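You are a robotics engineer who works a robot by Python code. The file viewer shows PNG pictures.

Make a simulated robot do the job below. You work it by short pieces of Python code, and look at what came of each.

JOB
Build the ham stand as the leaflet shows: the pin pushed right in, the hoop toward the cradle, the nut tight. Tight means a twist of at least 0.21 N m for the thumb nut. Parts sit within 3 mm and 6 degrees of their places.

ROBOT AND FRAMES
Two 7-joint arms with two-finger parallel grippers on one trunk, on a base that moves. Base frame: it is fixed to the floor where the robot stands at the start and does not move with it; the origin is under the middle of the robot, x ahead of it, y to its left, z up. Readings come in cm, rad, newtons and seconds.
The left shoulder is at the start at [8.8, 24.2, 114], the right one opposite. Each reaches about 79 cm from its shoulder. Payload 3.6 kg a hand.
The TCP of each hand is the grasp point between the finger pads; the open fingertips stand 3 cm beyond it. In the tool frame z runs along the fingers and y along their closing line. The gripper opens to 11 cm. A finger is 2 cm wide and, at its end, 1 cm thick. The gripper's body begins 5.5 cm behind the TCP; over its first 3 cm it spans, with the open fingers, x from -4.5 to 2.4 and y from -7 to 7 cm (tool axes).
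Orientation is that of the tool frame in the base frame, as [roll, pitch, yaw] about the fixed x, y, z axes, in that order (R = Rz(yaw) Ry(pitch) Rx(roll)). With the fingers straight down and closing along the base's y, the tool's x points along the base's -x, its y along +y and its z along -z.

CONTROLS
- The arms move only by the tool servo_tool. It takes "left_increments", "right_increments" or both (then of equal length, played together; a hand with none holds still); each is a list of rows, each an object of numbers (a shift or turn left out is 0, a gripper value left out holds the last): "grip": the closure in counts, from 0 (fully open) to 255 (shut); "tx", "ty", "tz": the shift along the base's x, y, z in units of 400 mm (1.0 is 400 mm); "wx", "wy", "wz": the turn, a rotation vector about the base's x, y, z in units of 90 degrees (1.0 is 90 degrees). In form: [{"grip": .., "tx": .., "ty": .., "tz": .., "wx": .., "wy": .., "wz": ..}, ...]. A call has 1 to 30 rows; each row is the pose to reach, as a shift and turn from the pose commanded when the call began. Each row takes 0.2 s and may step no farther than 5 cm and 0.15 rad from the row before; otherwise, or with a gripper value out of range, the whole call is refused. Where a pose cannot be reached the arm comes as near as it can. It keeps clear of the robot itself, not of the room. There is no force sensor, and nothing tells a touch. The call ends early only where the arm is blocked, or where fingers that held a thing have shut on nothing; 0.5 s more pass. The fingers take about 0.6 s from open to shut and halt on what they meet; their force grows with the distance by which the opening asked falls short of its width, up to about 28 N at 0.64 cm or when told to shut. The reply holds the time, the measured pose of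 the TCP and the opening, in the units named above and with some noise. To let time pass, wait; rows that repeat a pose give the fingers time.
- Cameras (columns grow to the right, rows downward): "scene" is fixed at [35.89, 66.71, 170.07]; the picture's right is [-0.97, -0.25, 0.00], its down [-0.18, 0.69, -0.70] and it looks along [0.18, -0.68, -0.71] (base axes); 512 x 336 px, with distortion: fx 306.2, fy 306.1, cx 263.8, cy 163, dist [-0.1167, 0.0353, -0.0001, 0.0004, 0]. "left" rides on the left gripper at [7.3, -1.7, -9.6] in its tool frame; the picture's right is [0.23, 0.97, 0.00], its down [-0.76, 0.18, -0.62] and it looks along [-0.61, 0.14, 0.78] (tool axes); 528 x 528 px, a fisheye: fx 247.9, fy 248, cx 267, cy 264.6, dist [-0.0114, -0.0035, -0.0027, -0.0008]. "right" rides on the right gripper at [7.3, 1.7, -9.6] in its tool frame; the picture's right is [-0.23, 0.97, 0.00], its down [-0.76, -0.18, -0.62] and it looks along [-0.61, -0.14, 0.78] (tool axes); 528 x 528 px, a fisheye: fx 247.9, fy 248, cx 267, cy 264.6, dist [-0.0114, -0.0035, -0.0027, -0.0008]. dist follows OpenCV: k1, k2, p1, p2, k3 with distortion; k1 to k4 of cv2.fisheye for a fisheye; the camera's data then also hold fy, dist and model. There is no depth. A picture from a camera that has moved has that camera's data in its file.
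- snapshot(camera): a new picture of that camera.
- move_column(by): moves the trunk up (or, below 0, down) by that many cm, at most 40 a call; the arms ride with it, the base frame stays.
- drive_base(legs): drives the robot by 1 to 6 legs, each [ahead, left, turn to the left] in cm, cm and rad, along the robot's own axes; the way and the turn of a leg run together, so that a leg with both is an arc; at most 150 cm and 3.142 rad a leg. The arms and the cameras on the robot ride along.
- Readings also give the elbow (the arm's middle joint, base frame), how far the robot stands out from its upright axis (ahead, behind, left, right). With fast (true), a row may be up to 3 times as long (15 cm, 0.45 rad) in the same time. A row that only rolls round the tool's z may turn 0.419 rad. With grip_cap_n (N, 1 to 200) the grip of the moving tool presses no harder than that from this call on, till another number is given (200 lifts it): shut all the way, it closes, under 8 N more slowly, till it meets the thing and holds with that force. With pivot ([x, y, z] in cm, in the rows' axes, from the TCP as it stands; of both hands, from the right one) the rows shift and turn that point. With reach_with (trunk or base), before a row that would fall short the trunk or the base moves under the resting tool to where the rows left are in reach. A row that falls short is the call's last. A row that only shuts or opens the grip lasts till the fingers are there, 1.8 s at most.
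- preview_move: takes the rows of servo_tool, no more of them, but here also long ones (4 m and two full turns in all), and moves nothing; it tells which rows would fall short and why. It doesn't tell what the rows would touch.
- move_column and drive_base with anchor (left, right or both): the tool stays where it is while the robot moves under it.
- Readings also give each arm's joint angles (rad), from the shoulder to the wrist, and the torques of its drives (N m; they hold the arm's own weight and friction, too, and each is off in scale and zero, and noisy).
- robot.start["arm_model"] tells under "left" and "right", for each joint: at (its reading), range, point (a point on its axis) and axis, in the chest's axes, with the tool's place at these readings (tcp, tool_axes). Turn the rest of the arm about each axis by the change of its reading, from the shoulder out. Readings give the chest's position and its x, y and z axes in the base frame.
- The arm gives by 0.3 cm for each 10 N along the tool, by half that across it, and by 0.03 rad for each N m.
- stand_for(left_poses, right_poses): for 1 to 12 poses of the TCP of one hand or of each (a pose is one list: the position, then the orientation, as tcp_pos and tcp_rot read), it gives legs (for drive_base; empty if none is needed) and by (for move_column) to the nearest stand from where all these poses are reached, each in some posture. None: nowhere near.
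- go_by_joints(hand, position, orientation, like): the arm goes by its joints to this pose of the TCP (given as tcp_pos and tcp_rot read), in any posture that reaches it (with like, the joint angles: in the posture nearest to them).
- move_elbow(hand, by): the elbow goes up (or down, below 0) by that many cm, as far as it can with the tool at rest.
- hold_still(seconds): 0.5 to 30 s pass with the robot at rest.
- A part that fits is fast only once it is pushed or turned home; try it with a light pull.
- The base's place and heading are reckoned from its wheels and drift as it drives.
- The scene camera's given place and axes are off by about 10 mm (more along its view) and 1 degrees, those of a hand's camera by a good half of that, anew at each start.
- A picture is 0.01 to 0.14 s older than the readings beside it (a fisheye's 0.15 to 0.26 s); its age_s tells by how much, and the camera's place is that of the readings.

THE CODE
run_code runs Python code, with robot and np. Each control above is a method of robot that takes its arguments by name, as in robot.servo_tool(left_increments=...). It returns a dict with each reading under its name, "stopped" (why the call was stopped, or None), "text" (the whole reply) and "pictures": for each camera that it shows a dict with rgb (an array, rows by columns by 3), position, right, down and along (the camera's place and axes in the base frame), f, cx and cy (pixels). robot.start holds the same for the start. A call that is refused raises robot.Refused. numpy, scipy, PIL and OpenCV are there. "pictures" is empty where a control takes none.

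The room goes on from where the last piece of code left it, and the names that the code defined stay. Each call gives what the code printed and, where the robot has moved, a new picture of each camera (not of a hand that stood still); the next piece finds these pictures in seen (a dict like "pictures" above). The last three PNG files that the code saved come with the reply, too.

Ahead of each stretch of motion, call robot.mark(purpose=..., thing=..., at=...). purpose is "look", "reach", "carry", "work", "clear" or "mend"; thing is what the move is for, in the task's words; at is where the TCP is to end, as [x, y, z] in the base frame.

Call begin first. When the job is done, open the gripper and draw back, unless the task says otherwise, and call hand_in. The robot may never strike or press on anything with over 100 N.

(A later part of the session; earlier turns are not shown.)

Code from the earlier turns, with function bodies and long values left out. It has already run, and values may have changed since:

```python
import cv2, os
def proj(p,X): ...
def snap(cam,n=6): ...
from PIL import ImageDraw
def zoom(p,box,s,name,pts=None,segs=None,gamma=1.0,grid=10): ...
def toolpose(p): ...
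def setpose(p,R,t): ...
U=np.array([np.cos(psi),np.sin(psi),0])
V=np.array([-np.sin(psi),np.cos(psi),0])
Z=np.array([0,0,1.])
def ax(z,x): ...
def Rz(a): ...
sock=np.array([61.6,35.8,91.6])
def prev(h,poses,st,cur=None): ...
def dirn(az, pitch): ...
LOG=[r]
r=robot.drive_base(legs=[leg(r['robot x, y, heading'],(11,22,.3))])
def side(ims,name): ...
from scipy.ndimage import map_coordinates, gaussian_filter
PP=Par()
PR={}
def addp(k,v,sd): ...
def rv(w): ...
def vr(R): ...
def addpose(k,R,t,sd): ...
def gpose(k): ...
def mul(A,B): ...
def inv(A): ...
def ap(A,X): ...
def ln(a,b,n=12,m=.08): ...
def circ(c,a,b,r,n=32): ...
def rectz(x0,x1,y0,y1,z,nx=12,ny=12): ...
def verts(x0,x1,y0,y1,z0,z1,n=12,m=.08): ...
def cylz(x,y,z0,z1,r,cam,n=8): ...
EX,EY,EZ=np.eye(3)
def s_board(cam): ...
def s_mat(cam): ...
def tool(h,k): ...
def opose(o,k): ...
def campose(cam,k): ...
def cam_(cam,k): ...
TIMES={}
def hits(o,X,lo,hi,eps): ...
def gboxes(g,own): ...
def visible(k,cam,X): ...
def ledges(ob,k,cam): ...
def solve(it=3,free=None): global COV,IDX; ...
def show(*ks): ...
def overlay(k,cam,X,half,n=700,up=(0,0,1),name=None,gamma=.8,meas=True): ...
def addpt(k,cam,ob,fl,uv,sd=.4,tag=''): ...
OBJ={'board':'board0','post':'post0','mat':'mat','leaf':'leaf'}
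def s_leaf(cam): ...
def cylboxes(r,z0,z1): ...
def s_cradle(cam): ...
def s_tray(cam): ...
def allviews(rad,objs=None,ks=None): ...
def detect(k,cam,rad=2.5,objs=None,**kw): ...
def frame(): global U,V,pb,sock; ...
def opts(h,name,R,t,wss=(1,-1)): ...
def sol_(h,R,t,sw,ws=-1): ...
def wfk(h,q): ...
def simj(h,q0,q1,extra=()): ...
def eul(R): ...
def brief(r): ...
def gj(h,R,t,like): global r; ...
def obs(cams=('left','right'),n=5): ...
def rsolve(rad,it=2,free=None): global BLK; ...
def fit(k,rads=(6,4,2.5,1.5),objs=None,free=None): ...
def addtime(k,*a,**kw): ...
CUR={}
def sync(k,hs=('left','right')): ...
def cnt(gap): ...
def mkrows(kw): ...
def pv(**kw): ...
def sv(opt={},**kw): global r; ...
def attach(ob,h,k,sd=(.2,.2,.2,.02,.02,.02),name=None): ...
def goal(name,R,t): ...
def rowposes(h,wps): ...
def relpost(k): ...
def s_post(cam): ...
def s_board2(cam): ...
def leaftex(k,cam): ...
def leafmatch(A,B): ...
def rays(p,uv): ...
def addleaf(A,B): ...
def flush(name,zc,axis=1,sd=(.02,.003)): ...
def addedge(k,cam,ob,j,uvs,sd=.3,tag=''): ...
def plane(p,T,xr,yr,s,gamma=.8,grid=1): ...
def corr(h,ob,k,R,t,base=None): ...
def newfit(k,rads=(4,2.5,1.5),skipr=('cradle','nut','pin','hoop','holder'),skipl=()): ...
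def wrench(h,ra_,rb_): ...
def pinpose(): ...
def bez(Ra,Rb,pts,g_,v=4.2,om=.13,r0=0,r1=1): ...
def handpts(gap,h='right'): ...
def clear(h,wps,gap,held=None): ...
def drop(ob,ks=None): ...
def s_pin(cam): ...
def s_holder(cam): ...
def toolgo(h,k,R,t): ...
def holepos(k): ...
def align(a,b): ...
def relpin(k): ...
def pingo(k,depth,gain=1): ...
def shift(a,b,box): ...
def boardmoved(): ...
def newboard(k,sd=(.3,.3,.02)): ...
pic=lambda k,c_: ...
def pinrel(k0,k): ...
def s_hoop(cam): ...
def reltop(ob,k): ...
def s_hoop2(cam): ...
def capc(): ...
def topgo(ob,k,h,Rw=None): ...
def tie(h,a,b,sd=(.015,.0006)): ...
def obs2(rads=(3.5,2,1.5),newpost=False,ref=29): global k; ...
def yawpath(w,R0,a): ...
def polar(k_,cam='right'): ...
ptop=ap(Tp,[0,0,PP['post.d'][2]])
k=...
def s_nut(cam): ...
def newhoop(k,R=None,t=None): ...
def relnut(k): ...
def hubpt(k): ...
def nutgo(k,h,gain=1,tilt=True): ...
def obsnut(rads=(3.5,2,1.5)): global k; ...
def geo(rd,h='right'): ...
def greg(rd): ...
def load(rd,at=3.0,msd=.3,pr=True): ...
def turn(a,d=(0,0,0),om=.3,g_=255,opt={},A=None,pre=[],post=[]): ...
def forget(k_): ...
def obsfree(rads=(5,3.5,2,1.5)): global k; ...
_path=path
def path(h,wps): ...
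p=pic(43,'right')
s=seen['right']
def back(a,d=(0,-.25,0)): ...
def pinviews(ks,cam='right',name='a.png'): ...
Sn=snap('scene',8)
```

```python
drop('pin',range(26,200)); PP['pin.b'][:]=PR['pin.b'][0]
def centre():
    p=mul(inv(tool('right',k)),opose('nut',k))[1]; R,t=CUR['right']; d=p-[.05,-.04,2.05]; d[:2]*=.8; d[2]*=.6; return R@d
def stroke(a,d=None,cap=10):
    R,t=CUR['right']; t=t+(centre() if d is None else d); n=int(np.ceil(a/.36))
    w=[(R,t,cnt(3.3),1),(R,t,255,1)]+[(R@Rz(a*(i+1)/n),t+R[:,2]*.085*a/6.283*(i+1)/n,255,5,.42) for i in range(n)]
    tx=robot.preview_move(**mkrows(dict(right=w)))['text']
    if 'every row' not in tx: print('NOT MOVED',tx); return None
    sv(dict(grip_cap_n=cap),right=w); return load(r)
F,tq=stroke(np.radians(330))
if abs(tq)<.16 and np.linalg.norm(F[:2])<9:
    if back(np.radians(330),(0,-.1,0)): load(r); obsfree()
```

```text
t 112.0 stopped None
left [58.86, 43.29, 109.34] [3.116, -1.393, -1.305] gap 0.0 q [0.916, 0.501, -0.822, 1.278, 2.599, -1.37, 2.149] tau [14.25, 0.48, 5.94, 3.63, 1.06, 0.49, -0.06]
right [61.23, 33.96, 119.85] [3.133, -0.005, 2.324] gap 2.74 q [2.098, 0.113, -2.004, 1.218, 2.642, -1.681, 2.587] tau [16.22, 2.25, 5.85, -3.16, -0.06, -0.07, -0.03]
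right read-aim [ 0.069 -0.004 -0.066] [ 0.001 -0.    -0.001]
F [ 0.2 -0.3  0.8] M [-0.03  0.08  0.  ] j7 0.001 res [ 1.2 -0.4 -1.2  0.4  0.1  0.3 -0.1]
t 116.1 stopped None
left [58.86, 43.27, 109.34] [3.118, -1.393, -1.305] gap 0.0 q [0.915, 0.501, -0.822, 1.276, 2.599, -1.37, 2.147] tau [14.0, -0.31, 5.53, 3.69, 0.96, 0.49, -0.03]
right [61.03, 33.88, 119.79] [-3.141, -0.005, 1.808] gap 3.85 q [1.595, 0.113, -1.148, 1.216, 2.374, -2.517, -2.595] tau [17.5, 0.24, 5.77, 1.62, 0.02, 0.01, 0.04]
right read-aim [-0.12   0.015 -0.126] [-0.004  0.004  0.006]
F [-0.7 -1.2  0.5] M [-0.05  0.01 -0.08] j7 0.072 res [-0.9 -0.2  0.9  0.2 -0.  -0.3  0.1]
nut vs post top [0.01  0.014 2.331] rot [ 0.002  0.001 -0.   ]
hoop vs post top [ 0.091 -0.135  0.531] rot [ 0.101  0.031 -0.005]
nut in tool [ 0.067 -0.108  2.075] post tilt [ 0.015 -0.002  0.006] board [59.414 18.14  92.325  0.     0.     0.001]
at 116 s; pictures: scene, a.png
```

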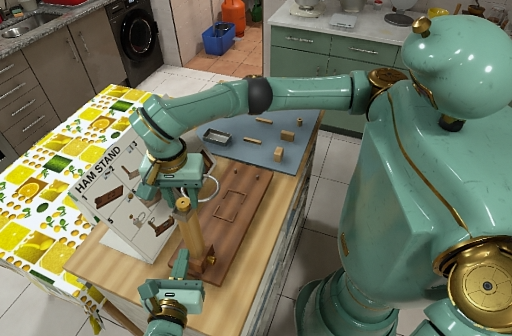

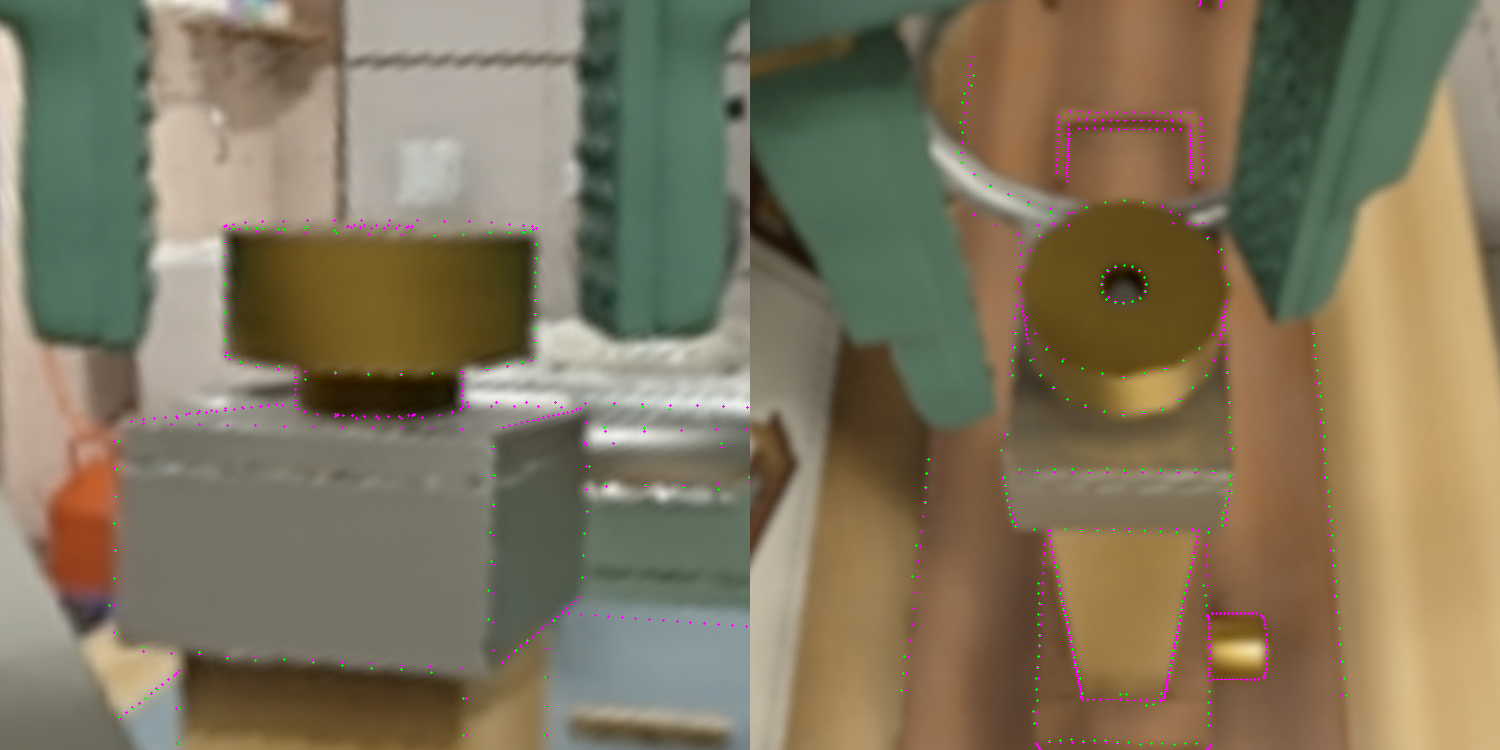

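```python
F,tq=stroke(np.radians(330),np.zeros(3))
if abs(tq)<.16 and np.linalg.norm(F[:2])<9:
    if back(np.radians(330),(0,0,0)): load(r); obsfree()
```

```text
t 120.6 stopped None
left [58.98, 43.31, 109.42] [3.116, -1.393, -1.305] gap 0.0 q [0.915, 0.501, -0.822, 1.276, 2.599, -1.37, 2.149] tau [14.03, 0.76, 6.13, 3.87, 0.95, 0.5, -0.07]
right [61.03, 33.91, 119.68] [3.131, -0.005, 2.321] gap 2.75 q [2.112, 0.11, -2.026, 1.227, 2.651, -1.656, 2.574] tau [16.92, 1.84, 5.41, -3.13, 0.06, -0.13, 0.0]
right read-aim [-0.121  0.044 -0.158] [ 0.002 -0.002 -0.004]
F [-0.5 -0.8  1.3] M [-0.07  0.06 -0.03] j7 0.031 res [-0.4  0.6  0.6  0.4 -0.2 -0.   0.1]
t 125.0 stopped None
left [58.97, 43.3, 109.43] [3.116, -1.393, -1.305] gap 0.0 q [0.915, 0.501, -0.822, 1.278, 2.599, -1.37, 2.149] tau [14.12, 0.03, 5.9, 3.76, 0.98, 0.42, -0.02]
right [61.19, 34.06, 119.88] [3.138, -0.009, 1.803] gap 3.86 q [1.576, 0.105, -1.114, 1.22, 2.374, -2.562, -2.559] tau [16.95, -0.27, 6.08, 2.1, -0.07, 0.02, 0.03]
right read-aim [0.039 0.194 0.042] [0.001 0.001 0.001]
F [-0.6 -0.4  0.2] M [ 0.03 -0.11 -0.06] j7 0.061 res [ 0.6  0.1 -0.6 -0.5  0.1  0.2 -0.1]
nut vs post top [-0.003  0.006  2.249] rot [ 0.002  0.001 -0.   ]
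hoop vs post top [ 0.096 -0.151  0.43 ] rot [ 0.079  0.017 -0.006]
nut in tool [-0.002 -0.098  2.179] post tilt [ 0.018 -0.002  0.006] board [59.424 18.142 92.325  0.     0.    -0.001]
at 125 s; pictures: scene, a.png
```

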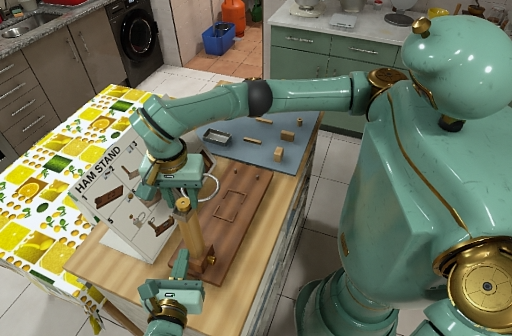

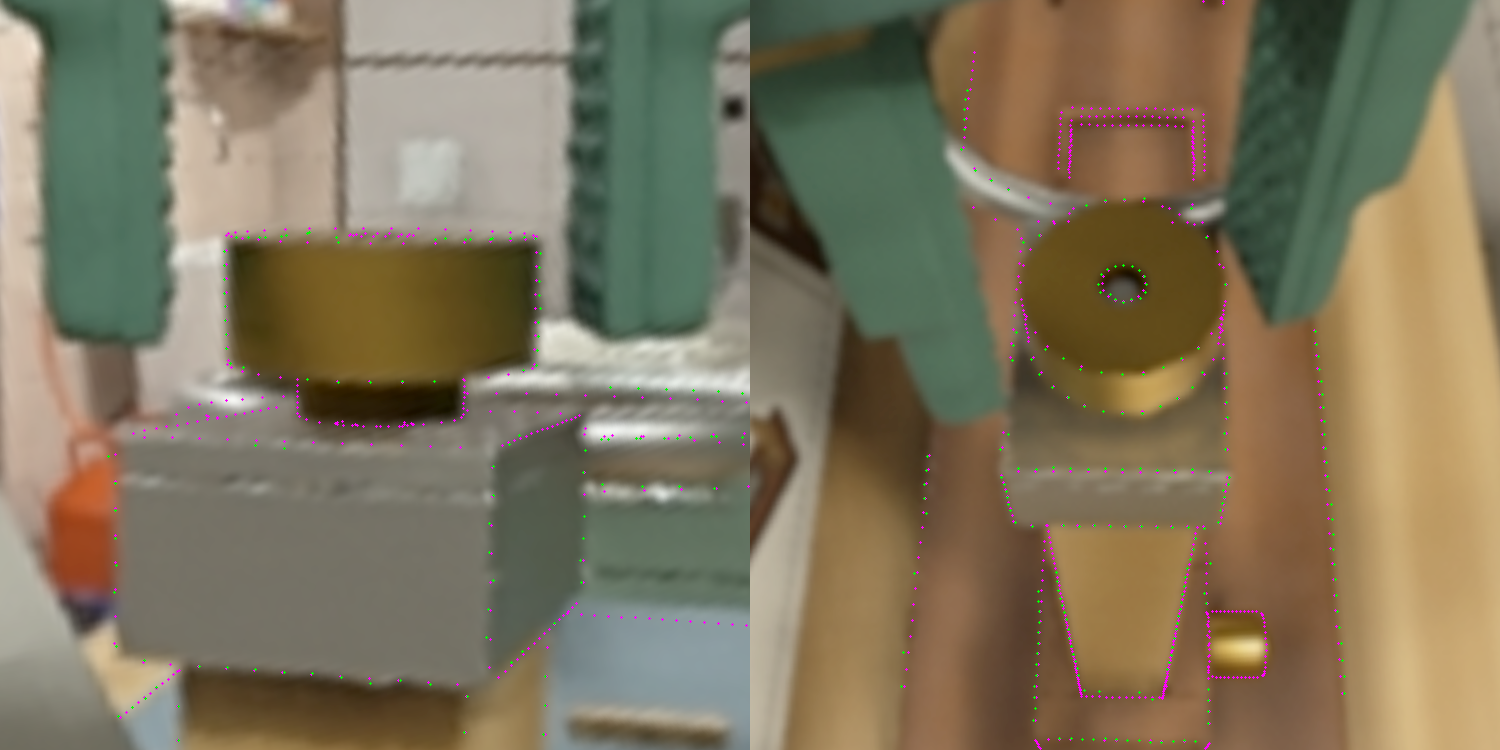

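```python
def more(a,om=.36,cap=None):
    R,t=CUR['right']; n=int(np.ceil(a/om)); w=[(R@Rz(a*(i+1)/n),t+R[:,2]*.085*a/6.283*(i+1)/n,255,5,.42) for i in range(n)]
    tx=robot.preview_move(**mkrows(dict(right=w)))['text']
    if 'every row' not in tx: print('NOT MOVED',tx); return None
    sv({} if cap is None else dict(grip_cap_n=cap),right=w); return load(r)
F,tq=stroke(np.radians(200),-.1*Z)
if abs(tq)<.16: F,tq=more(np.radians(130))
if abs(tq)<.16 and np.linalg.norm(F[:2])<9:
    if back(np.radians(330),(0,0,0)): load(r); obsfree()
```

```text
t 128.5 stopped None
left [59.02, 43.29, 109.34] [3.116, -1.393, -1.304] gap 0.0 q [0.915, 0.501, -0.822, 1.278, 2.599, -1.37, 2.149] tau [13.77, 0.04, 5.83, 3.63, 1.01, 0.45, -0.03]
right [61.25, 34.01, 119.59] [-3.14, 0.013, -1.696] gap 2.75 q [2.032, 0.141, -1.892, 1.225, 2.567, -1.756, 0.393] tau [16.62, 2.98, 5.29, -2.49, -0.25, -0.76, -0.05]
right read-aim [ 0.099  0.144 -0.101] [ 0.004 -0.001 -0.007]
F [ 0.4 -4.   1.1] M [0.01 0.06 0.02] j7 -0.018 res [ 0.6 -0.2 -0.6  0.2  0.   0.1 -0. ]
t 130.4 stopped None
left [58.91, 43.37, 109.33] [3.119, -1.393, -1.307] gap 0.0 q [0.916, 0.501, -0.822, 1.279, 2.599, -1.37, 2.149] tau [13.99, 0.38, 6.1, 3.31, 0.93, 0.55, -0.03]
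right [61.2, 33.93, 119.58] [3.135, -0.007, 2.321] gap 2.75 q [2.124, 0.101, -2.051, 1.223, 2.67, -1.641, 2.557] tau [16.93, 1.44, 5.27, -3.1, 0.16, -0.06, -0.01]
right read-aim [ 0.049  0.064 -0.08 ] [ 0.001  0.002 -0.004]
F [-0.9 -0.4  1. ] M [-0.1   0.05 -0.03] j7 0.021 res [-0.9  1.   1.2  0.5 -0.3 -0.1  0.1]
t 134.6 stopped None
left [58.91, 43.38, 109.31] [3.117, -1.393, -1.306] gap 0.0 q [0.915, 0.499, -0.822, 1.276, 2.599, -1.37, 2.147] tau [14.15, 0.59, 5.67, 3.61, 0.97, 0.45, -0.08]
right [61.2, 33.9, 119.63] [3.139, -0.009, 1.807] gap 3.85 q [1.581, 0.113, -1.133, 1.222, 2.365, -2.529, -2.588] tau [16.58, -0.86, 5.9, 1.89, -0.08, -0.01, 0.03]
right read-aim [ 0.049  0.034 -0.03 ] [0.001 0.002 0.005]
F [-0.7  0.5 -0.6] M [-0.14 -0.15 -0.05] j7 0.061 res [ 0.7  0.8 -0.7  0.  -0.1  0.5 -0.2]
nut vs post top [ 0.009 -0.002  2.158] rot [0.002 0.001 0.   ]
hoop vs post top [ 0.07  -0.042  0.359] rot [0.056 0.023 0.002]
nut in tool [ 0.049 -0.021  2.114] post tilt [0.022 0.    0.009] board [59.396 18.17  92.325  0.     0.    -0.002]
at 135 s; pictures: scene, a.png
```

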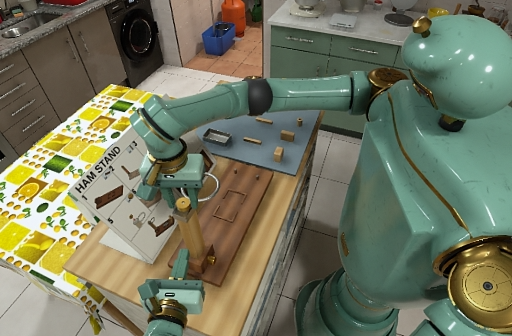

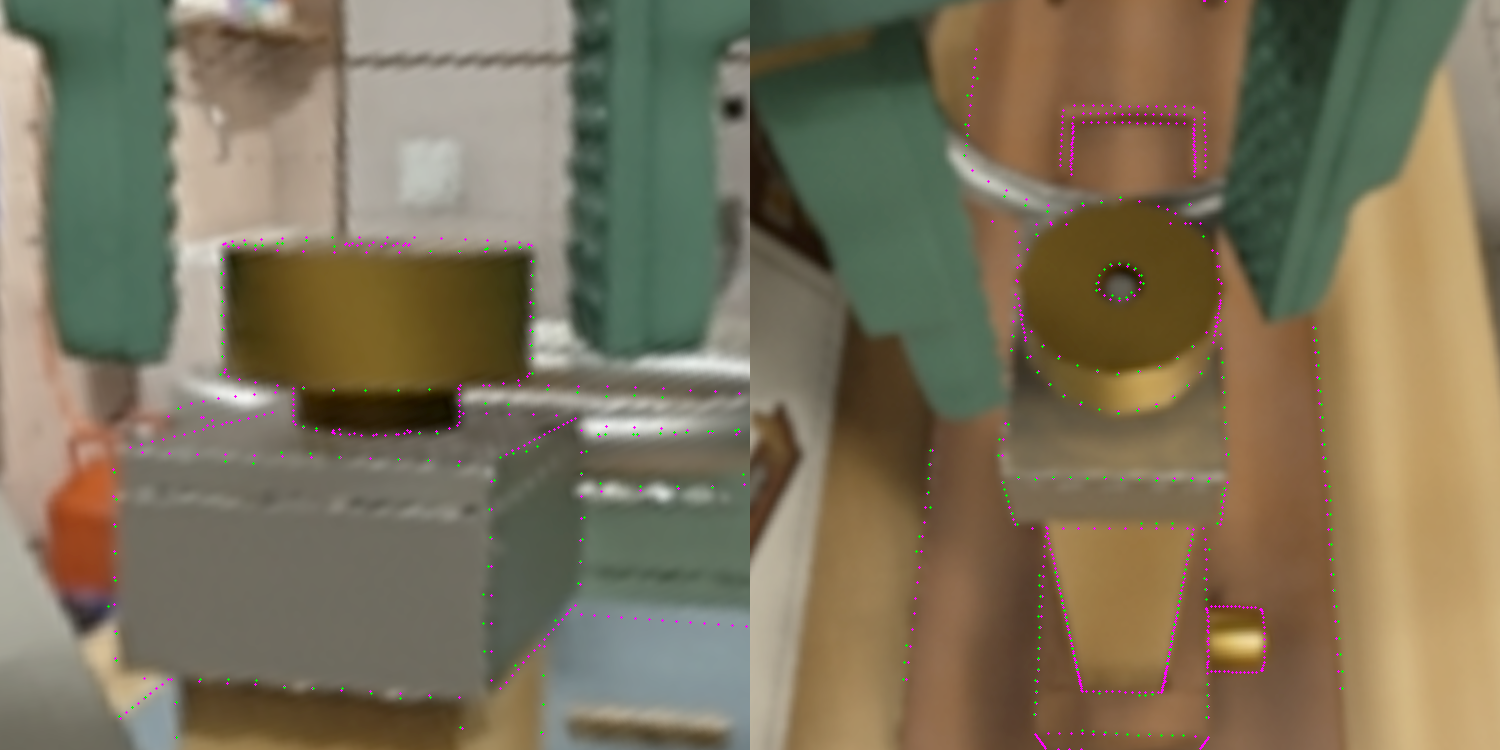

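```python
F,tq=stroke(np.radians(120),.05*V); done=120
while abs(tq)<.13 and done<330:
    a=105; F,tq=more(np.radians(a)); done+=a
print('turned',done)
if abs(tq)<.13 and np.linalg.norm(F[:2])<9:
    if back(np.radians(330),(0,0,0)): load(r); obsfree()
```

```text
t 137.1 stopped None
left [58.89, 43.39, 109.32] [3.117, -1.393, -1.306] gap 0.0 q [0.915, 0.499, -0.822, 1.276, 2.599, -1.372, 2.147] tau [14.58, 0.55, 5.81, 3.61, 0.97, 0.55, -0.07]
right [61.17, 33.95, 119.36] [-3.132, 0.002, -0.295] gap 2.74 q [1.861, 0.171, -1.611, 1.225, 2.438, -1.997, -0.829] tau [17.54, 1.71, 6.07, -1.2, -0.39, -0.54, 0.04]
right read-aim [ 0.014  0.034 -0.272] [ 0.001  0.001 -0.002]
F [ 0.7 -2.2  1.3] M [-0.12 -0.1  -0.07] j7 0.072 res [-0.2  0.4  0.2  0.1 -0.   0.1 -0. ]
t 138.8 stopped None
left [58.91, 43.34, 109.32] [3.117, -1.393, -1.306] gap 0.0 q [0.915, 0.499, -0.822, 1.274, 2.599, -1.372, 2.145] tau [14.05, -0.11, 6.12, 3.56, 1.02, 0.47, -0.05]
right [61.11, 33.82, 119.52] [3.138, 0.012, -2.123] gap 2.92 q [2.087, 0.12, -1.993, 1.234, 2.625, -1.674, 0.759] tau [16.93, 1.75, 5.87, -3.28, 0.05, -0.15, -0.11]
right read-aim [-0.046 -0.096 -0.087] [ 0.003 -0.001  0.002]
F [ 0.2 -0.3  1.8] M [-0.11  0.19  0.08] j7 -0.079 res [ 0.2  0.6  0.1  1.  -0.3  0.2  0. ]
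t 140.6 stopped None
left [58.92, 43.41, 109.3] [3.116, -1.394, -1.303] gap 0.0 q [0.915, 0.501, -0.822, 1.276, 2.599, -1.37, 2.147] tau [14.39, 0.19, 6.02, 3.7, 0.98, 0.47, -0.04]
right [61.16, 34.13, 119.49] [3.128, -0.006, 2.325] gap 2.78 q [2.122, 0.101, -2.051, 1.229, 2.662, -1.632, 2.552] tau [16.6, 2.59, 4.69, -3.39, -0.07, -0.42, 0.11]
right read-aim [ 0.004  0.213 -0.093] [ 0.005 -0.003 -0.   ]
F [ 0.1 -2.5  0.9] M [-0.08  0.11 -0.14] j7 0.141 res [-0.2  0.6  0.5  0.6 -0.2  0.1  0.1]
turned 330
at 141 s; pictures: scene, right
```

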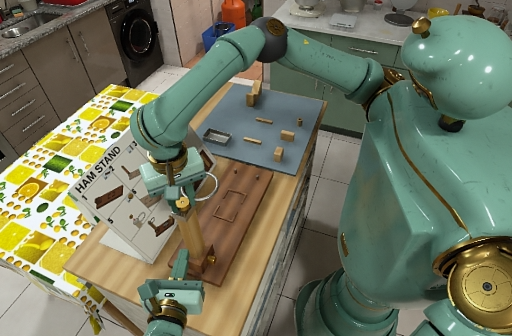

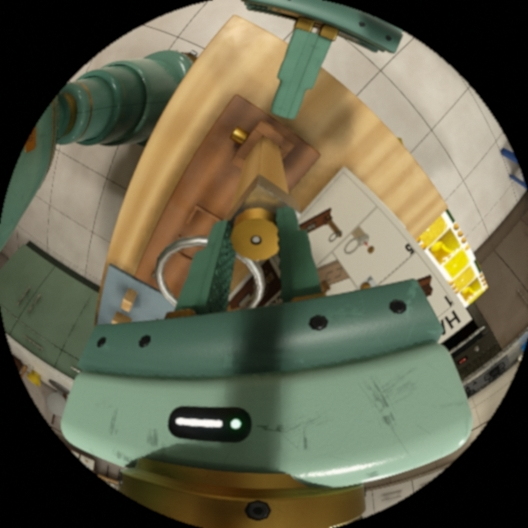

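```python
if back(np.radians(150),(0,0,0)): load(r); obsfree(); polar(k)
```

```text
t 143.8 stopped None
left [58.91, 43.37, 109.32] [3.118, -1.394, -1.305] gap 0.0 q [0.915, 0.501, -0.822, 1.276, 2.599, -1.37, 2.147] tau [14.11, 0.31, 5.83, 4.06, 1.05, 0.5, 0.01]
right [61.15, 33.87, 119.42] [-3.139, 0.009, -1.337] gap 3.89 q [1.756, 0.166, -1.436, 1.225, 2.386, -2.169, 0.326] tau [17.03, 0.96, 6.22, 0.19, -0.04, 0.02, 0.02]
right read-aim [-0.006 -0.047 -0.163] [0.001 0.002 0.003]
F [-0.2 -0.8 -0.2] M [ 0.09  0.01 -0.06] j7 0.052 res [-0.5 -0.4  0.5 -0.3  0.  -0.3  0.1]
nut vs post top [0.011 0.003 2.11 ] rot [ 0.003 -0.    -0.   ]
hoop vs post top [ 0.072 -0.022  0.374] rot [ 0.029  0.012 -0.008]
nut in tool [-0.17   0.122  2.066] post tilt [ 0.022 -0.001  0.009] board [59.42  18.168 92.325  0.     0.     0.003]
1.5566267051617266 [0.024 0.068 0.057 0.023 0.018 0.057 0.011 0.029 0.016 0.008 0.02  0.011 0.016 0.014 0.016 0.008 0.014 0.005 0.012 0.002 0.002 0.006 0.004 0.01 ]
6 vertex at 19.556912107140928
at 144 s; pictures: scene, right, a.png
```

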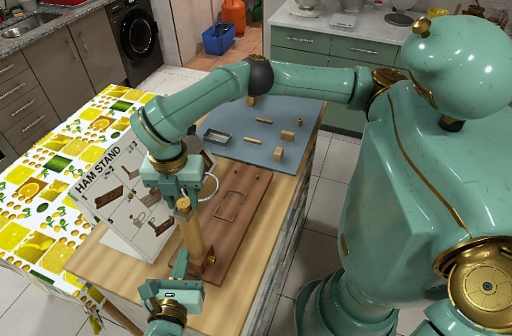

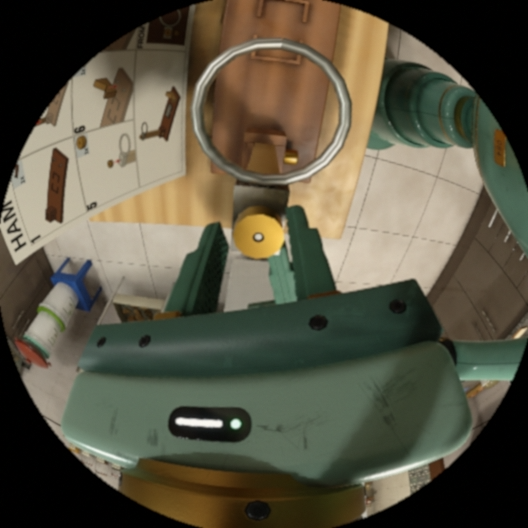

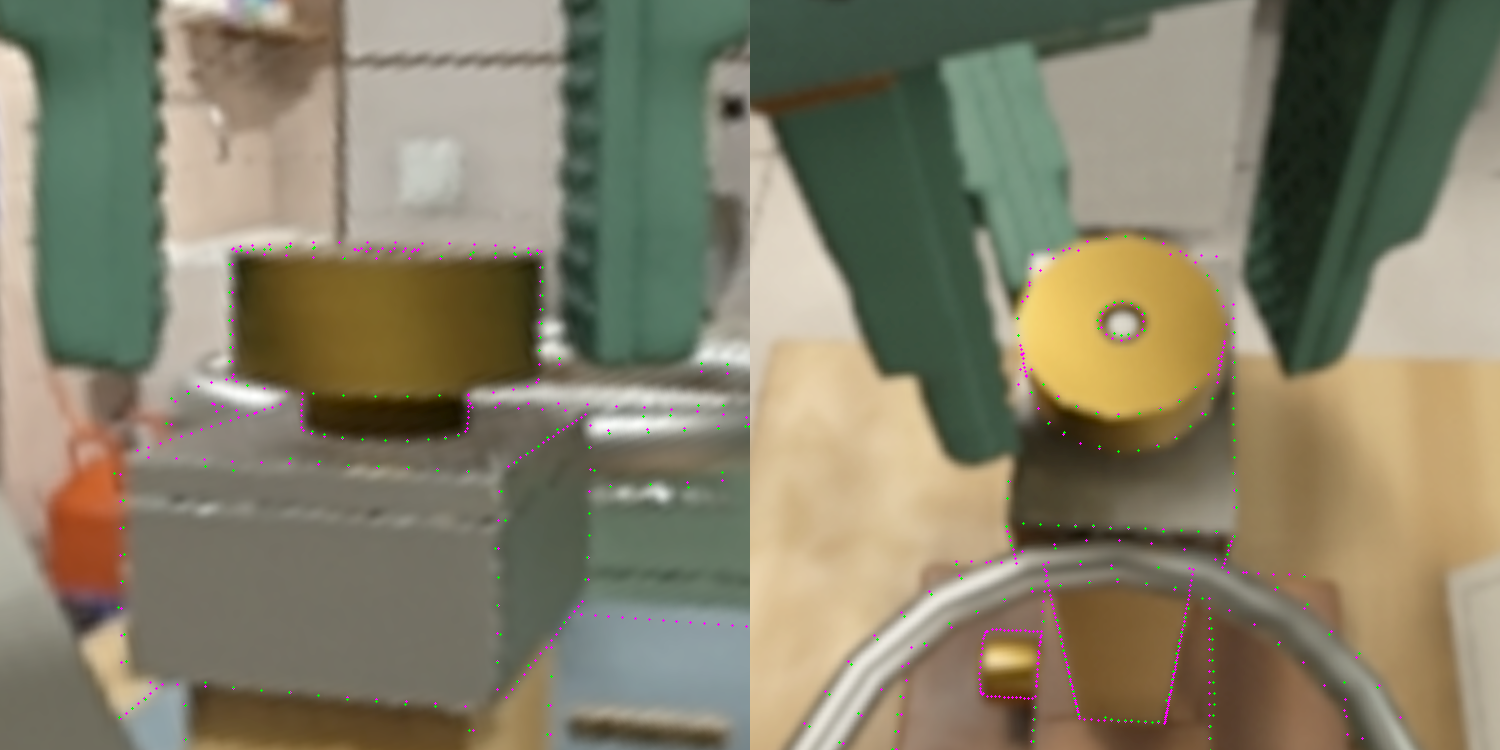

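```python
def nutview(p,c_=None,name='a.png'):
    q=setpose(p,*gpose('he.right')); 
    return plane(q,(np.eye(3),np.array(c_)),(-2.2,2.2),(-2.2,2.2),170,grid=4,gamma=.7)
cn=mul(inv(tool('right',k)),opose('nut',k))[1]
im=nutview(pic(k,'right'),cn); d=ImageDraw.Draw(im)
for a in range(0,360,30):
    v=np.array([np.cos(np.radians(a)),-np.sin(np.radians(a))]); d.line([*(374+v*275),*(374+v*330)],fill=(255,0,0))
im.save('a.png')
def facet(p,c_,angs=(-60,60)):
    q=setpose(p,*gpose('he.right')); th=np.radians(np.r_[np.arange(angs[0],angs[1],2.),180+np.arange(angs[0],angs[1],2.)]); rr=np.arange(1.15,1.75,.01)
    uv=proj(q,np.array(c_)+np.stack([rr*np.cos(th)[:,None],rr*np.sin(th)[:,None],0*rr*th[:,None]],-1)); im=p['rgb'].astype(float)
    v=np.stack([map_coordinates(im[...,j],[uv[...,1],uv[...,0]],order=3) for j in range(3)],-1); gr=np.linalg.norm(np.diff(v,axis=1),axis=2)**4; e=(gr*(rr[1:]-.005)).sum(1)/gr.sum(1)
    for s in (slice(0,len(th)//2),slice(len(th)//2,None)):
        t=th[s]; u=t-t.mean(); x=np.linalg.lstsq(np.c_[np.cos(12*t),np.sin(12*t),u**0,u,u**2,u**3],e[s],rcond=None)[0]; print('vertex at',(np.degrees(np.arctan2(x[1],x[0]))/12).round(1),'amp',np.hypot(*x[:2]).round(3))
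facet(pic(k,'right'),cn)
for k_ in range(44,k): print(k_); facet(pic(k_,'right'),mul(inv(tool('right',k_)),opose('nut',k_))[1])
facet(pic(40,'right'),PP['nut.h'][:3])
```

```text
vertex at -7.8 amp 0.02
vertex at -3.0 amp 0.029
44
vertex at -14.8 amp 0.003
vertex at -14.5 amp 0.02
45
vertex at -2.4 amp 0.032
vertex at -8.9 amp 0.021
46
vertex at 6.6 amp 0.029
vertex at 11.4 amp 0.021
47
vertex at -3.2 amp 0.019
vertex at 12.9 amp 0.003
vertex at -0.5 amp 0.02
vertex at -10.1 amp 0.031
at 144 s; pictures: a.png
```

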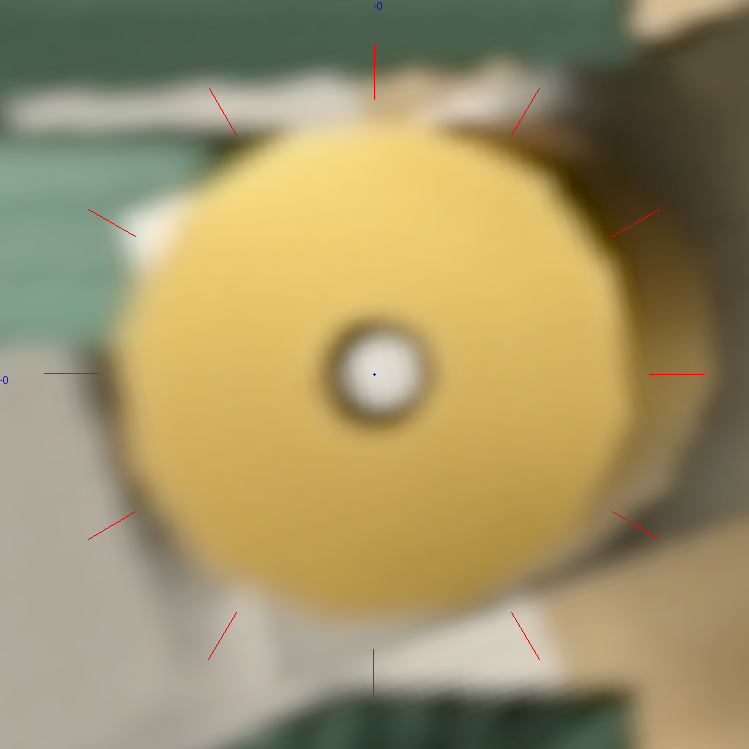

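```python
R,t=CUR['right']; t=t+centre()-.05*Z; R=R@Rz(.135); Lref=pic(k,'left')
sv(dict(grip_cap_n=200),right=[(R,t,cnt(3.3),1,.15),(R,t,255,1)]); load(r); TQ=[]
for i in range(6):
    F,tq=more(.12); TQ.append(tq); print('board px',shift(Lref,snap('left',2),(160,285,215,325)))
    if tq>.33 or np.linalg.norm(F[:2])>10: break
print(np.round(TQ,2))
p=snap('right',5); facet(p,[.05,-.04,2.0]); nutview(p,[.05,-.04,2.0]).save('a.png')
```

```text
t 144.5 stopped None
left [58.9, 43.36, 109.32] [3.12, -1.394, -1.305] gap 0.0 q [0.915, 0.501, -0.822, 1.276, 2.599, -1.37, 2.147] tau [13.91, -0.03, 6.04, 3.64, 0.97, 0.47, 0.0]
right [60.99, 33.97, 119.45] [-3.14, 0.012, -1.475] gap 2.79 q [1.775, 0.168, -1.47, 1.227, 2.393, -2.135, 0.445] tau [16.71, 1.02, 6.04, -0.08, -0.06, -0.15, -0.13]
right read-aim [-0.    -0.088 -0.074] [ 0.003  0.002 -0.   ]
F [ 0.3 -1.  -0.7] M [0.06 0.08 0.1 ] j7 -0.098 res [-0.4 -0.2  0.4  0.  -0.1 -0.2  0.1]
t 145.1 stopped None
left [58.91, 43.39, 109.31] [3.118, -1.394, -1.305] gap 0.0 q [0.915, 0.501, -0.822, 1.276, 2.599, -1.37, 2.147] tau [13.89, 0.46, 6.13, 3.44, 1.03, 0.51, 0.01]
right [61.01, 33.9, 119.41] [-3.138, 0.008, -1.586] gap 2.74 q [1.791, 0.168, -1.496, 1.23, 2.398, -2.107, 0.541] tau [16.32, 0.96, 5.67, -0.08, 0.22, 0.15, 0.22]
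right read-aim [ 0.02  -0.158 -0.112] [-0.001 -0.001  0.009]
F [-1.4 -1.5 -1.6] M [ 0.06  0.05 -0.26] j7 0.252 res [-1.  -0.3  1.  -0.1 -0.1 -0.3  0.1]
board px [-0.041 -0.127]
t 145.6 stopped None
left [58.91, 43.41, 109.31] [3.118, -1.394, -1.305] gap 0.0 q [0.915, 0.501, -0.822, 1.276, 2.599, -1.37, 2.147] tau [13.92, 0.25, 5.72, 3.51, 0.93, 0.46, -0.04]
right [61.01, 33.89, 119.4] [-3.14, 0.009, -1.702] gap 2.73 q [1.806, 0.171, -1.522, 1.232, 2.405, -2.08, 0.639] tau [16.0, 1.6, 5.23, -0.57, 0.07, -0.13, 0.34]
right read-aim [ 0.02  -0.168 -0.12 ] [ 0.    -0.001  0.013]
F [-0.8 -2.9 -2. ] M [-0.    0.06 -0.38] j7 0.372 res [-0.8  0.   0.8  0.2 -0.1 -0.2  0.1]
board px [ 0.081 -0.25 ]
[0.25 0.37]
vertex at -4.6 amp 0.035
vertex at -14.3 amp 0.016
at 146 s; pictures: scene, right, a.png
```

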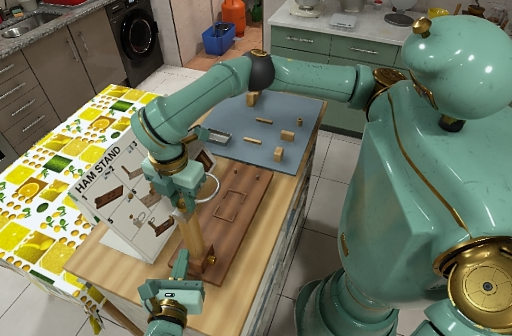

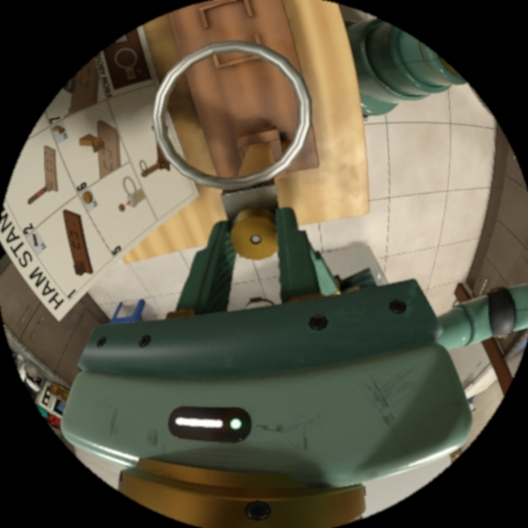

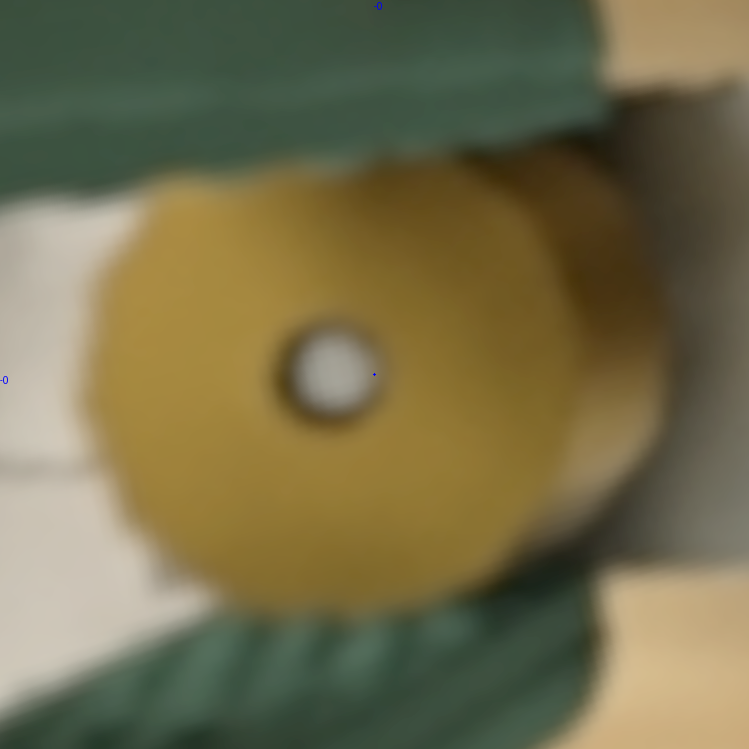

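```python
r=robot.hold_still(seconds=.5); LOG.append(r); brief(r); load(r)
Tc=gpose('cradle0'); Tt=gpose('tray0'); show('cradle0','cradle.d','tray0','tray.d','frame.d','peg.d')
Tb=opose('board',k); pegc=ap(Tb,[0,PP['peg.d'][1],0]); frc=ap(Tb,[0,PP['frame.d'][0],0]); print(pegc,frc)
for az in (90,270): opts('right',f'cradle {az}',ax(-Z,dirn(az+3,0)),Tc[1]+4*Z,(-1,))
for az in (0,180): opts('right',f'pegs {az}',ax(-Z,dirn(az,0)),pegc+4*Z,(-1,)); opts('right',f'tray {az}',ax(-Z,dirn(az,0)),Tt[1]+4*Z,(-1,))
for az in (90,270): opts('right',f'frame {az}',ax(-Z,dirn(az,0)),frc+4*Z,(-1,))
```

```text
t 146.1 stopped None
left [58.9, 43.4, 109.31] [3.118, -1.394, -1.305] gap 0.0 q [0.915, 0.501, -0.822, 1.276, 2.599, -1.37, 2.147] tau [13.93, 0.06, 5.98, 3.32, 1.02, 0.48, -0.04]
right [61.0, 33.89, 119.4] [-3.14, 0.009, -1.704] gap 2.73 q [1.808, 0.171, -1.522, 1.232, 2.405, -2.079, 0.642] tau [15.88, 2.12, 5.52, -0.19, -0.14, -0.15, 0.24]
F [-0.5 -3.  -2.2] M [ 0.22 -0.09 -0.27] j7 0.272 res [-0.  -0.9 -0.  -1.1  0.2 -0.3  0. ]
cradle0 [ 67.728 -43.442  90.992   0.      0.      0.048] +- 
cradle.d [ 3.187 12.292  6.244  2.766  1.021] +- 
tray0 [ 74.232 -13.776  90.957   0.      0.     -0.034] +- 
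tray.d [9.744 5.302 2.142] +- 
frame.d [-3.173  5.693 10.21   0.48   0.621  1.736] +- 
peg.d [  4.004 -16.082   0.518   1.457] +- 
[57.679  2.181 92.325] [59.076 15.014 92.325]
cradle 90       | ..................... sw   0 m-9.00   nan   nan   nan   nan   nan   nan   nan
cradle 270      | ..................... sw   0 m-9.00   nan   nan   nan   nan   nan   nan   nan
pegs 0          | ......145555531...... sw  59 m 0.54   0.5   0.9  -0.5   2.0   1.8  -2.2  -1.3
tray 0          | 3456666666666631..... sw  29 m 0.68   0.8   0.6  -0.1   1.0   1.3  -2.2  -2.3
pegs 180        | ......145555531...... sw  59 m 0.54   0.5   0.9  -0.5   2.0   1.8  -2.2   1.9
tray 180        | 6556666666666631..... sw  29 m 0.68   0.8   0.6  -0.1   1.0   1.3  -2.2   0.9
frame 90        | .....02433222110..... sw  50 m 0.41   0.7   0.6  -0.8   1.8   1.8  -2.4  -2.6
frame 270       | ......2467777531..... sw  65 m 0.73   0.9   0.7  -1.0   1.8   1.8  -2.1   0.5
at 146 s; pictures: scene
```

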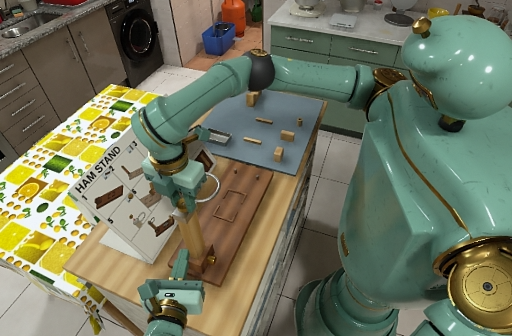

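```python
F,tq=more(.075); print('board px',shift(Lref,snap('left',2),(160,285,215,325)))
# cradle reach with a leaning tool or a small base shift
for lean in (0,10,20,30):
    a=np.radians(lean); Rc_=ax(-Z*np.cos(a)-Tc[0][:,1]*np.sin(a),-Tc[0][:,1]); tcp=Tc[1]+1.2*Z-3*Rc_[:,2]; opts('right',f'lean {lean}',Rc_,tcp,(-1,))
```

```text
t 146.7 stopped None
left [58.93, 43.39, 109.3] [3.118, -1.394, -1.304] gap 0.0 q [0.915, 0.501, -0.822, 1.276, 2.599, -1.37, 2.149] tau [14.16, 0.55, 5.7, 3.67, 1.07, 0.47, -0.04]
right [61.02, 33.94, 119.4] [3.141, 0.011, -1.776] gap 2.73 q [1.819, 0.169, -1.539, 1.229, 2.412, -2.063, 0.703] tau [16.87, 2.61, 6.3, -0.64, -0.08, 0.03, 0.33]
right read-aim [ 0.03  -0.118 -0.119] [0.002 0.001 0.014]
F [-0.  -2.8  0.2] M [ 0.32  0.06 -0.36] j7 0.362 res [ 0.1 -1.2 -0.1 -1.   0.1 -0.3  0.1]
board px [ 0.197 -0.226]
lean 0          | ..................... sw   0 m-9.00   nan   nan   nan   nan   nan   nan   nan
lean 10         | ..................... sw   0 m-9.00   nan   nan   nan   nan   nan   nan   nan
lean 20         | 000000000000000000... sw   0 m 0.06   0.9   0.8   0.5   0.4   0.2  -1.5  -1.7
lean 30         | 33333333333333331.... sw   0 m 0.36   0.8   0.7   0.6   0.7   0.1  -1.6  -1.6
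at 147 s; pictures: scene, right
```

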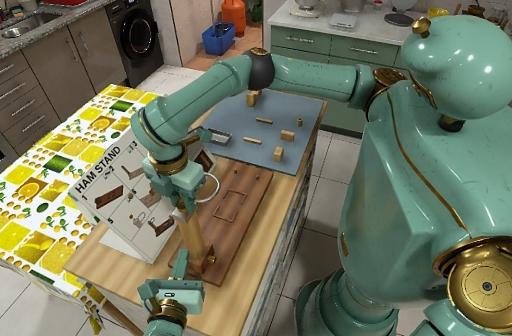

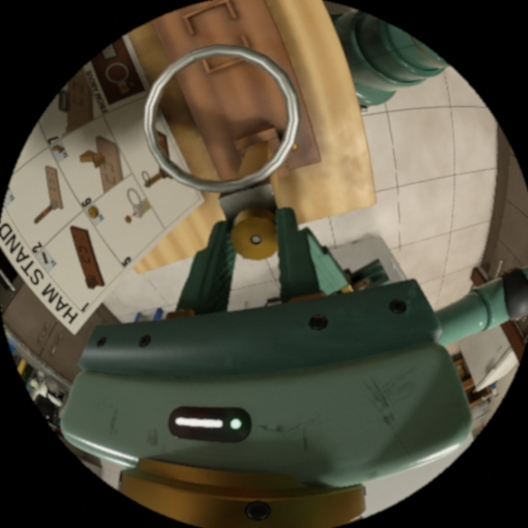

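```python
R,t=CUR['right']; robot.mark(purpose='clear',thing='thumb nut',at=(t+4*Z).tolist())
sv(right=[(R,t,cnt(4.6),1),(R,t+3.5*Z,cnt(5.5),1.8)]); obsfree()
R,t=CUR['right']; a=np.radians(28); Tc=gpose('cradle0')
Gc=ax(-EZ*np.cos(a)-EY*np.sin(a),-EY); Gc=(Gc,np.array([0,.2,1.5])-3*Gc[:,2])
Rc_,tc=mul(Tc,Gc); opts('right','cradle',Rc_,tc,(-1,))
wr=bez(R,Rc_,[t,t+4*Z-12*V,[66,-15,120],tc+14*Z+5*V,tc-7*Rc_[:,2]],cnt(6.5),v=4.2)+[(Rc_,tc-6*Rc_[:,2],cnt(6.5),2)]
Rv3=ax(dirn(-70,18),Z); tv3=sock-13*U+6*V+11*Z; Rl2,tl2=CUR['left']
wl=bez(Rl2,Rv3,[tl2,tl2-5*U+1*V,tv3],255,v=1.6)
pv(right=wr,left=wl); clear('right',wr,6.5); clear('left',wl,0)
Tb=opose('board',k)
for s in (1,-1):
    Rp_,tp_=mul((Rz(s*np.pi/2)@Tb[0],pegc),Gc); opts('right',f'place {s}',Rp_,tp_,(-1,))
    w2=bez(Rc_,Rp_,[tc+2*Z,tc+9*Z,[68,-12,108],tp_+9*Z,tp_+2.5*Z],255,v=3.6,r0=.1,r1=.95)
    print(prev('right',[x[:2] for x in wr[1::2]]+[(Rc_,tc)]+[x[:2] for x in w2[1::2]]+[(Rp_,tp_-.5*Z)],(0,0,0),CUR['right']))
```

```text
t 147.9 stopped None
left [58.9, 43.37, 109.32] [3.12, -1.394, -1.305] gap 0.0 q [0.915, 0.501, -0.822, 1.276, 2.599, -1.37, 2.147] tau [14.23, 0.07, 6.01, 3.86, 0.94, 0.52, -0.02]
right [60.74, 34.21, 122.92] [-3.141, 0.011, -1.792] gap 5.49 q [1.892, 0.152, -1.543, 1.187, 2.506, -2.121, 0.733] tau [16.4, 0.44, 6.07, -1.12, 0.03, -0.08, -0.03]
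right read-aim [-0.25   0.152 -0.099] [ 0.002 -0.001 -0.002]
nut vs post top [0.001 0.001 2.078] rot [0.001 0.    0.   ]
hoop vs post top [ 0.07  -0.059  0.374] rot [ 0.007  0.002 -0.011]
nut in tool [-0.319 -0.18   5.466] post tilt [ 0.011 -0.    -0.008] board [59.398 18.17  92.325  0.     0.    -0.001]
cradle          | 33333333333333331.... sw   0 m 0.35   0.8   0.7   0.6   0.7   0.1  -1.6  -1.6
[20, 20] every row is in reach
{'board': 23.3, 'post': 5.1, 'leaf': 13.6, 'hoop': 5.1, 'pin': 24.8, 'nut': 4.4, 'cradle': 1.8, 'tray': 18.5, 'holder': 17.6, 'left': 13.9, 'zmin': 97.3}
{'board': 9.1, 'post': 4.5, 'leaf': 21.5, 'hoop': 6.0, 'pin': 9.0, 'nut': 8.6, 'cradle': 78.1, 'tray': 54.1, 'holder': 68.6, 'right': 11.4, 'zmin': 100.7}
place 1         | 122222222222220...... sw   0 m 0.21  -0.0  -0.0   0.1   2.3   0.7  -2.2  -2.1
every row is in reach
place -1        | ........24444320..... sw  75 m 0.49   1.0   0.9  -1.0   1.5   2.4  -2.3   1.7
every row is in reach
at 148 s; pictures: scene, right, a.png
```

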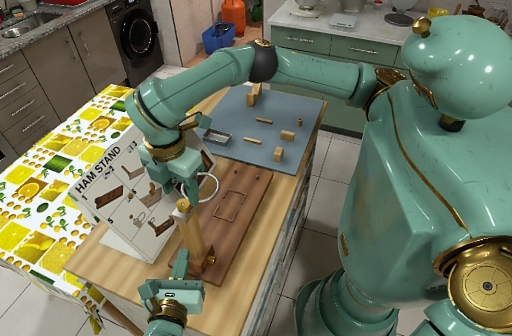

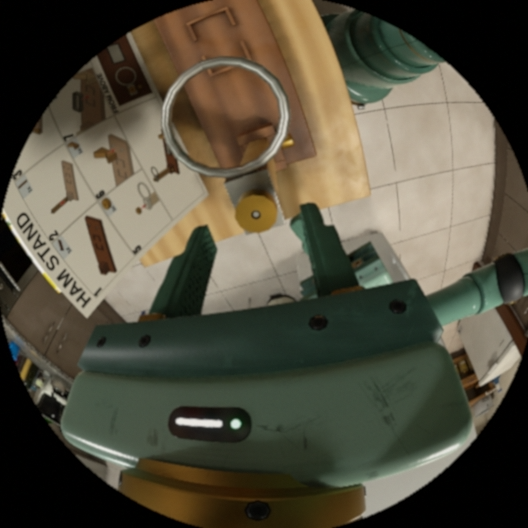

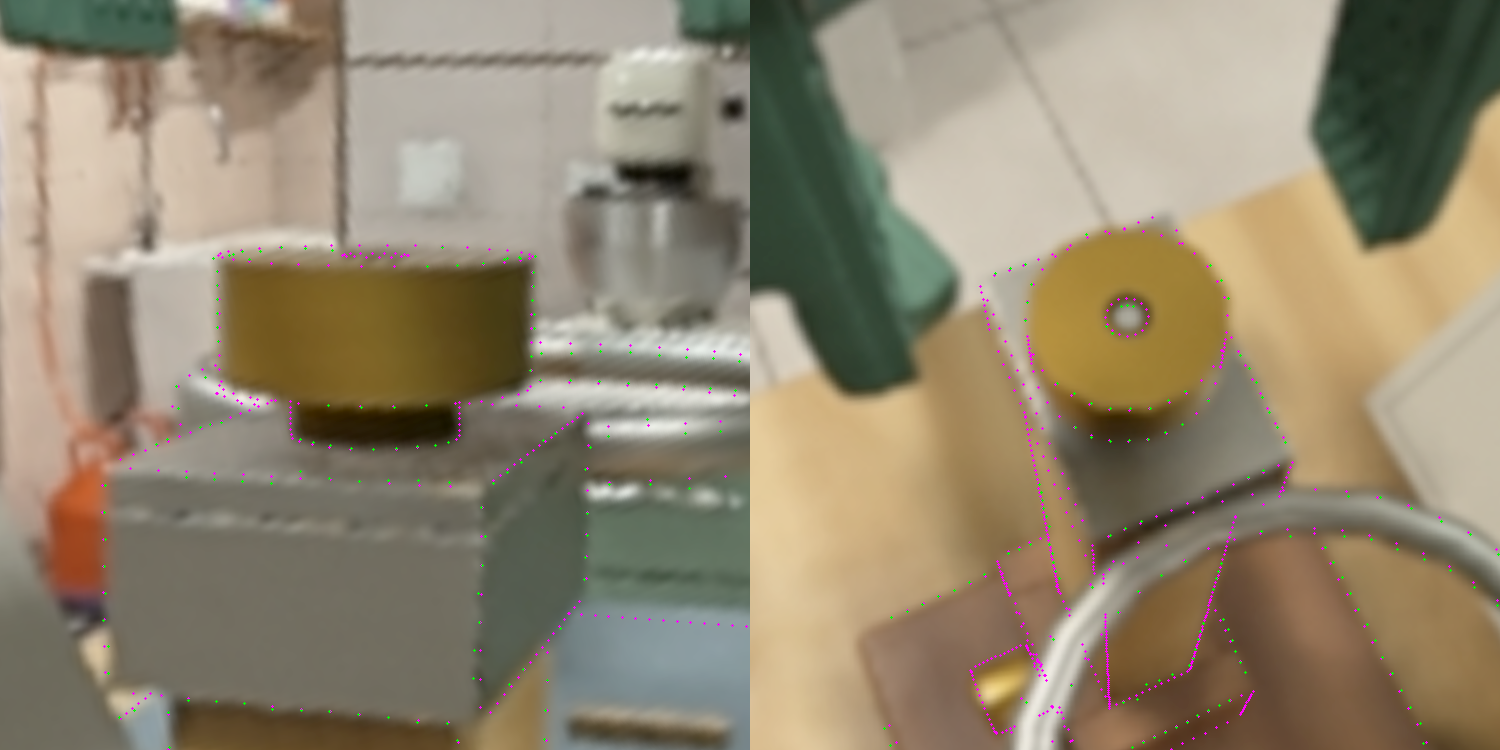

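```python
robot.mark(purpose='reach',thing='cradle',at=tc.tolist())
sv(right=wr,left=wl); k=obs(('left','right','scene'))
for c_ in ('left','scene'): TIMES[k]['skip'][c_]+=['pin','holder']
TIMES[k]['skip']['scene']+=['post','hoop','nut','mat','cradle','tray']
KL=k; newfit(k,(6,4,2.5,1.5),('pin','hoop','post','leaf','board','nut'),('cradle','tray'))
show('cradle0','cradle.d',f'right@{k}',OBJ['board'],'board0'); print(PP[f'right@{k}']-PR[f'right@{k}'][0])
overlay(k,'right',PP['cradle0'][:3]+3*Z,10,800,name='a.png'); overlay(k,'left',sock-12*V,16,1000,name='b.png');
```

```text
t 152.9 stopped None
left [48.88, 42.0, 103.31] [3.132, -1.257, -1.323] gap 0.0 q [0.67, 0.735, -0.855, 1.707, 2.388, -1.15, 2.155] tau [10.88, 1.82, 6.01, 3.98, 0.85, 0.52, -0.03]
right [67.7, -39.02, 100.54] [3.135, -0.485, -1.61] gap 6.51 q [1.29, 1.314, -1.529, 0.97, 1.621, -1.555, -0.991] tau [9.87, 5.25, 5.16, -0.43, -0.52, -0.3, 0.02]
right read-aim [-0.211  0.001  0.101] [ 0.004  0.006 -0.001]
left read-aim [-0.079  0.138  0.046] [-0.001  0.003 -0.002]
cradle0 [ 67.734 -43.47   91.      0.      0.      0.048] +- [0.035 0.037 0.031 0.    0.    0.001]
cradle.d [ 3.172 12.307  6.25   2.77   1.023] +- [0.009 0.017 0.022 0.014 0.035]
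right@50 [ 67.69  -38.983 100.535  -0.001  -0.001   0.002] +- [0.034 0.04  0.029 0.002 0.001 0.001]
board49 [59.404 18.183 92.35   0.     0.    -0.001] +- [0.016 0.019 0.023 0.    0.    0.001]
board0 [59.218 18.181 92.35   0.     0.    -0.011] +- [0.014 0.015 0.022 0.    0.    0.001]
[-0.047  0.061  0.066 -0.001 -0.001  0.002]
at 153 s; pictures: scene, right, left, a.png, b.png
```

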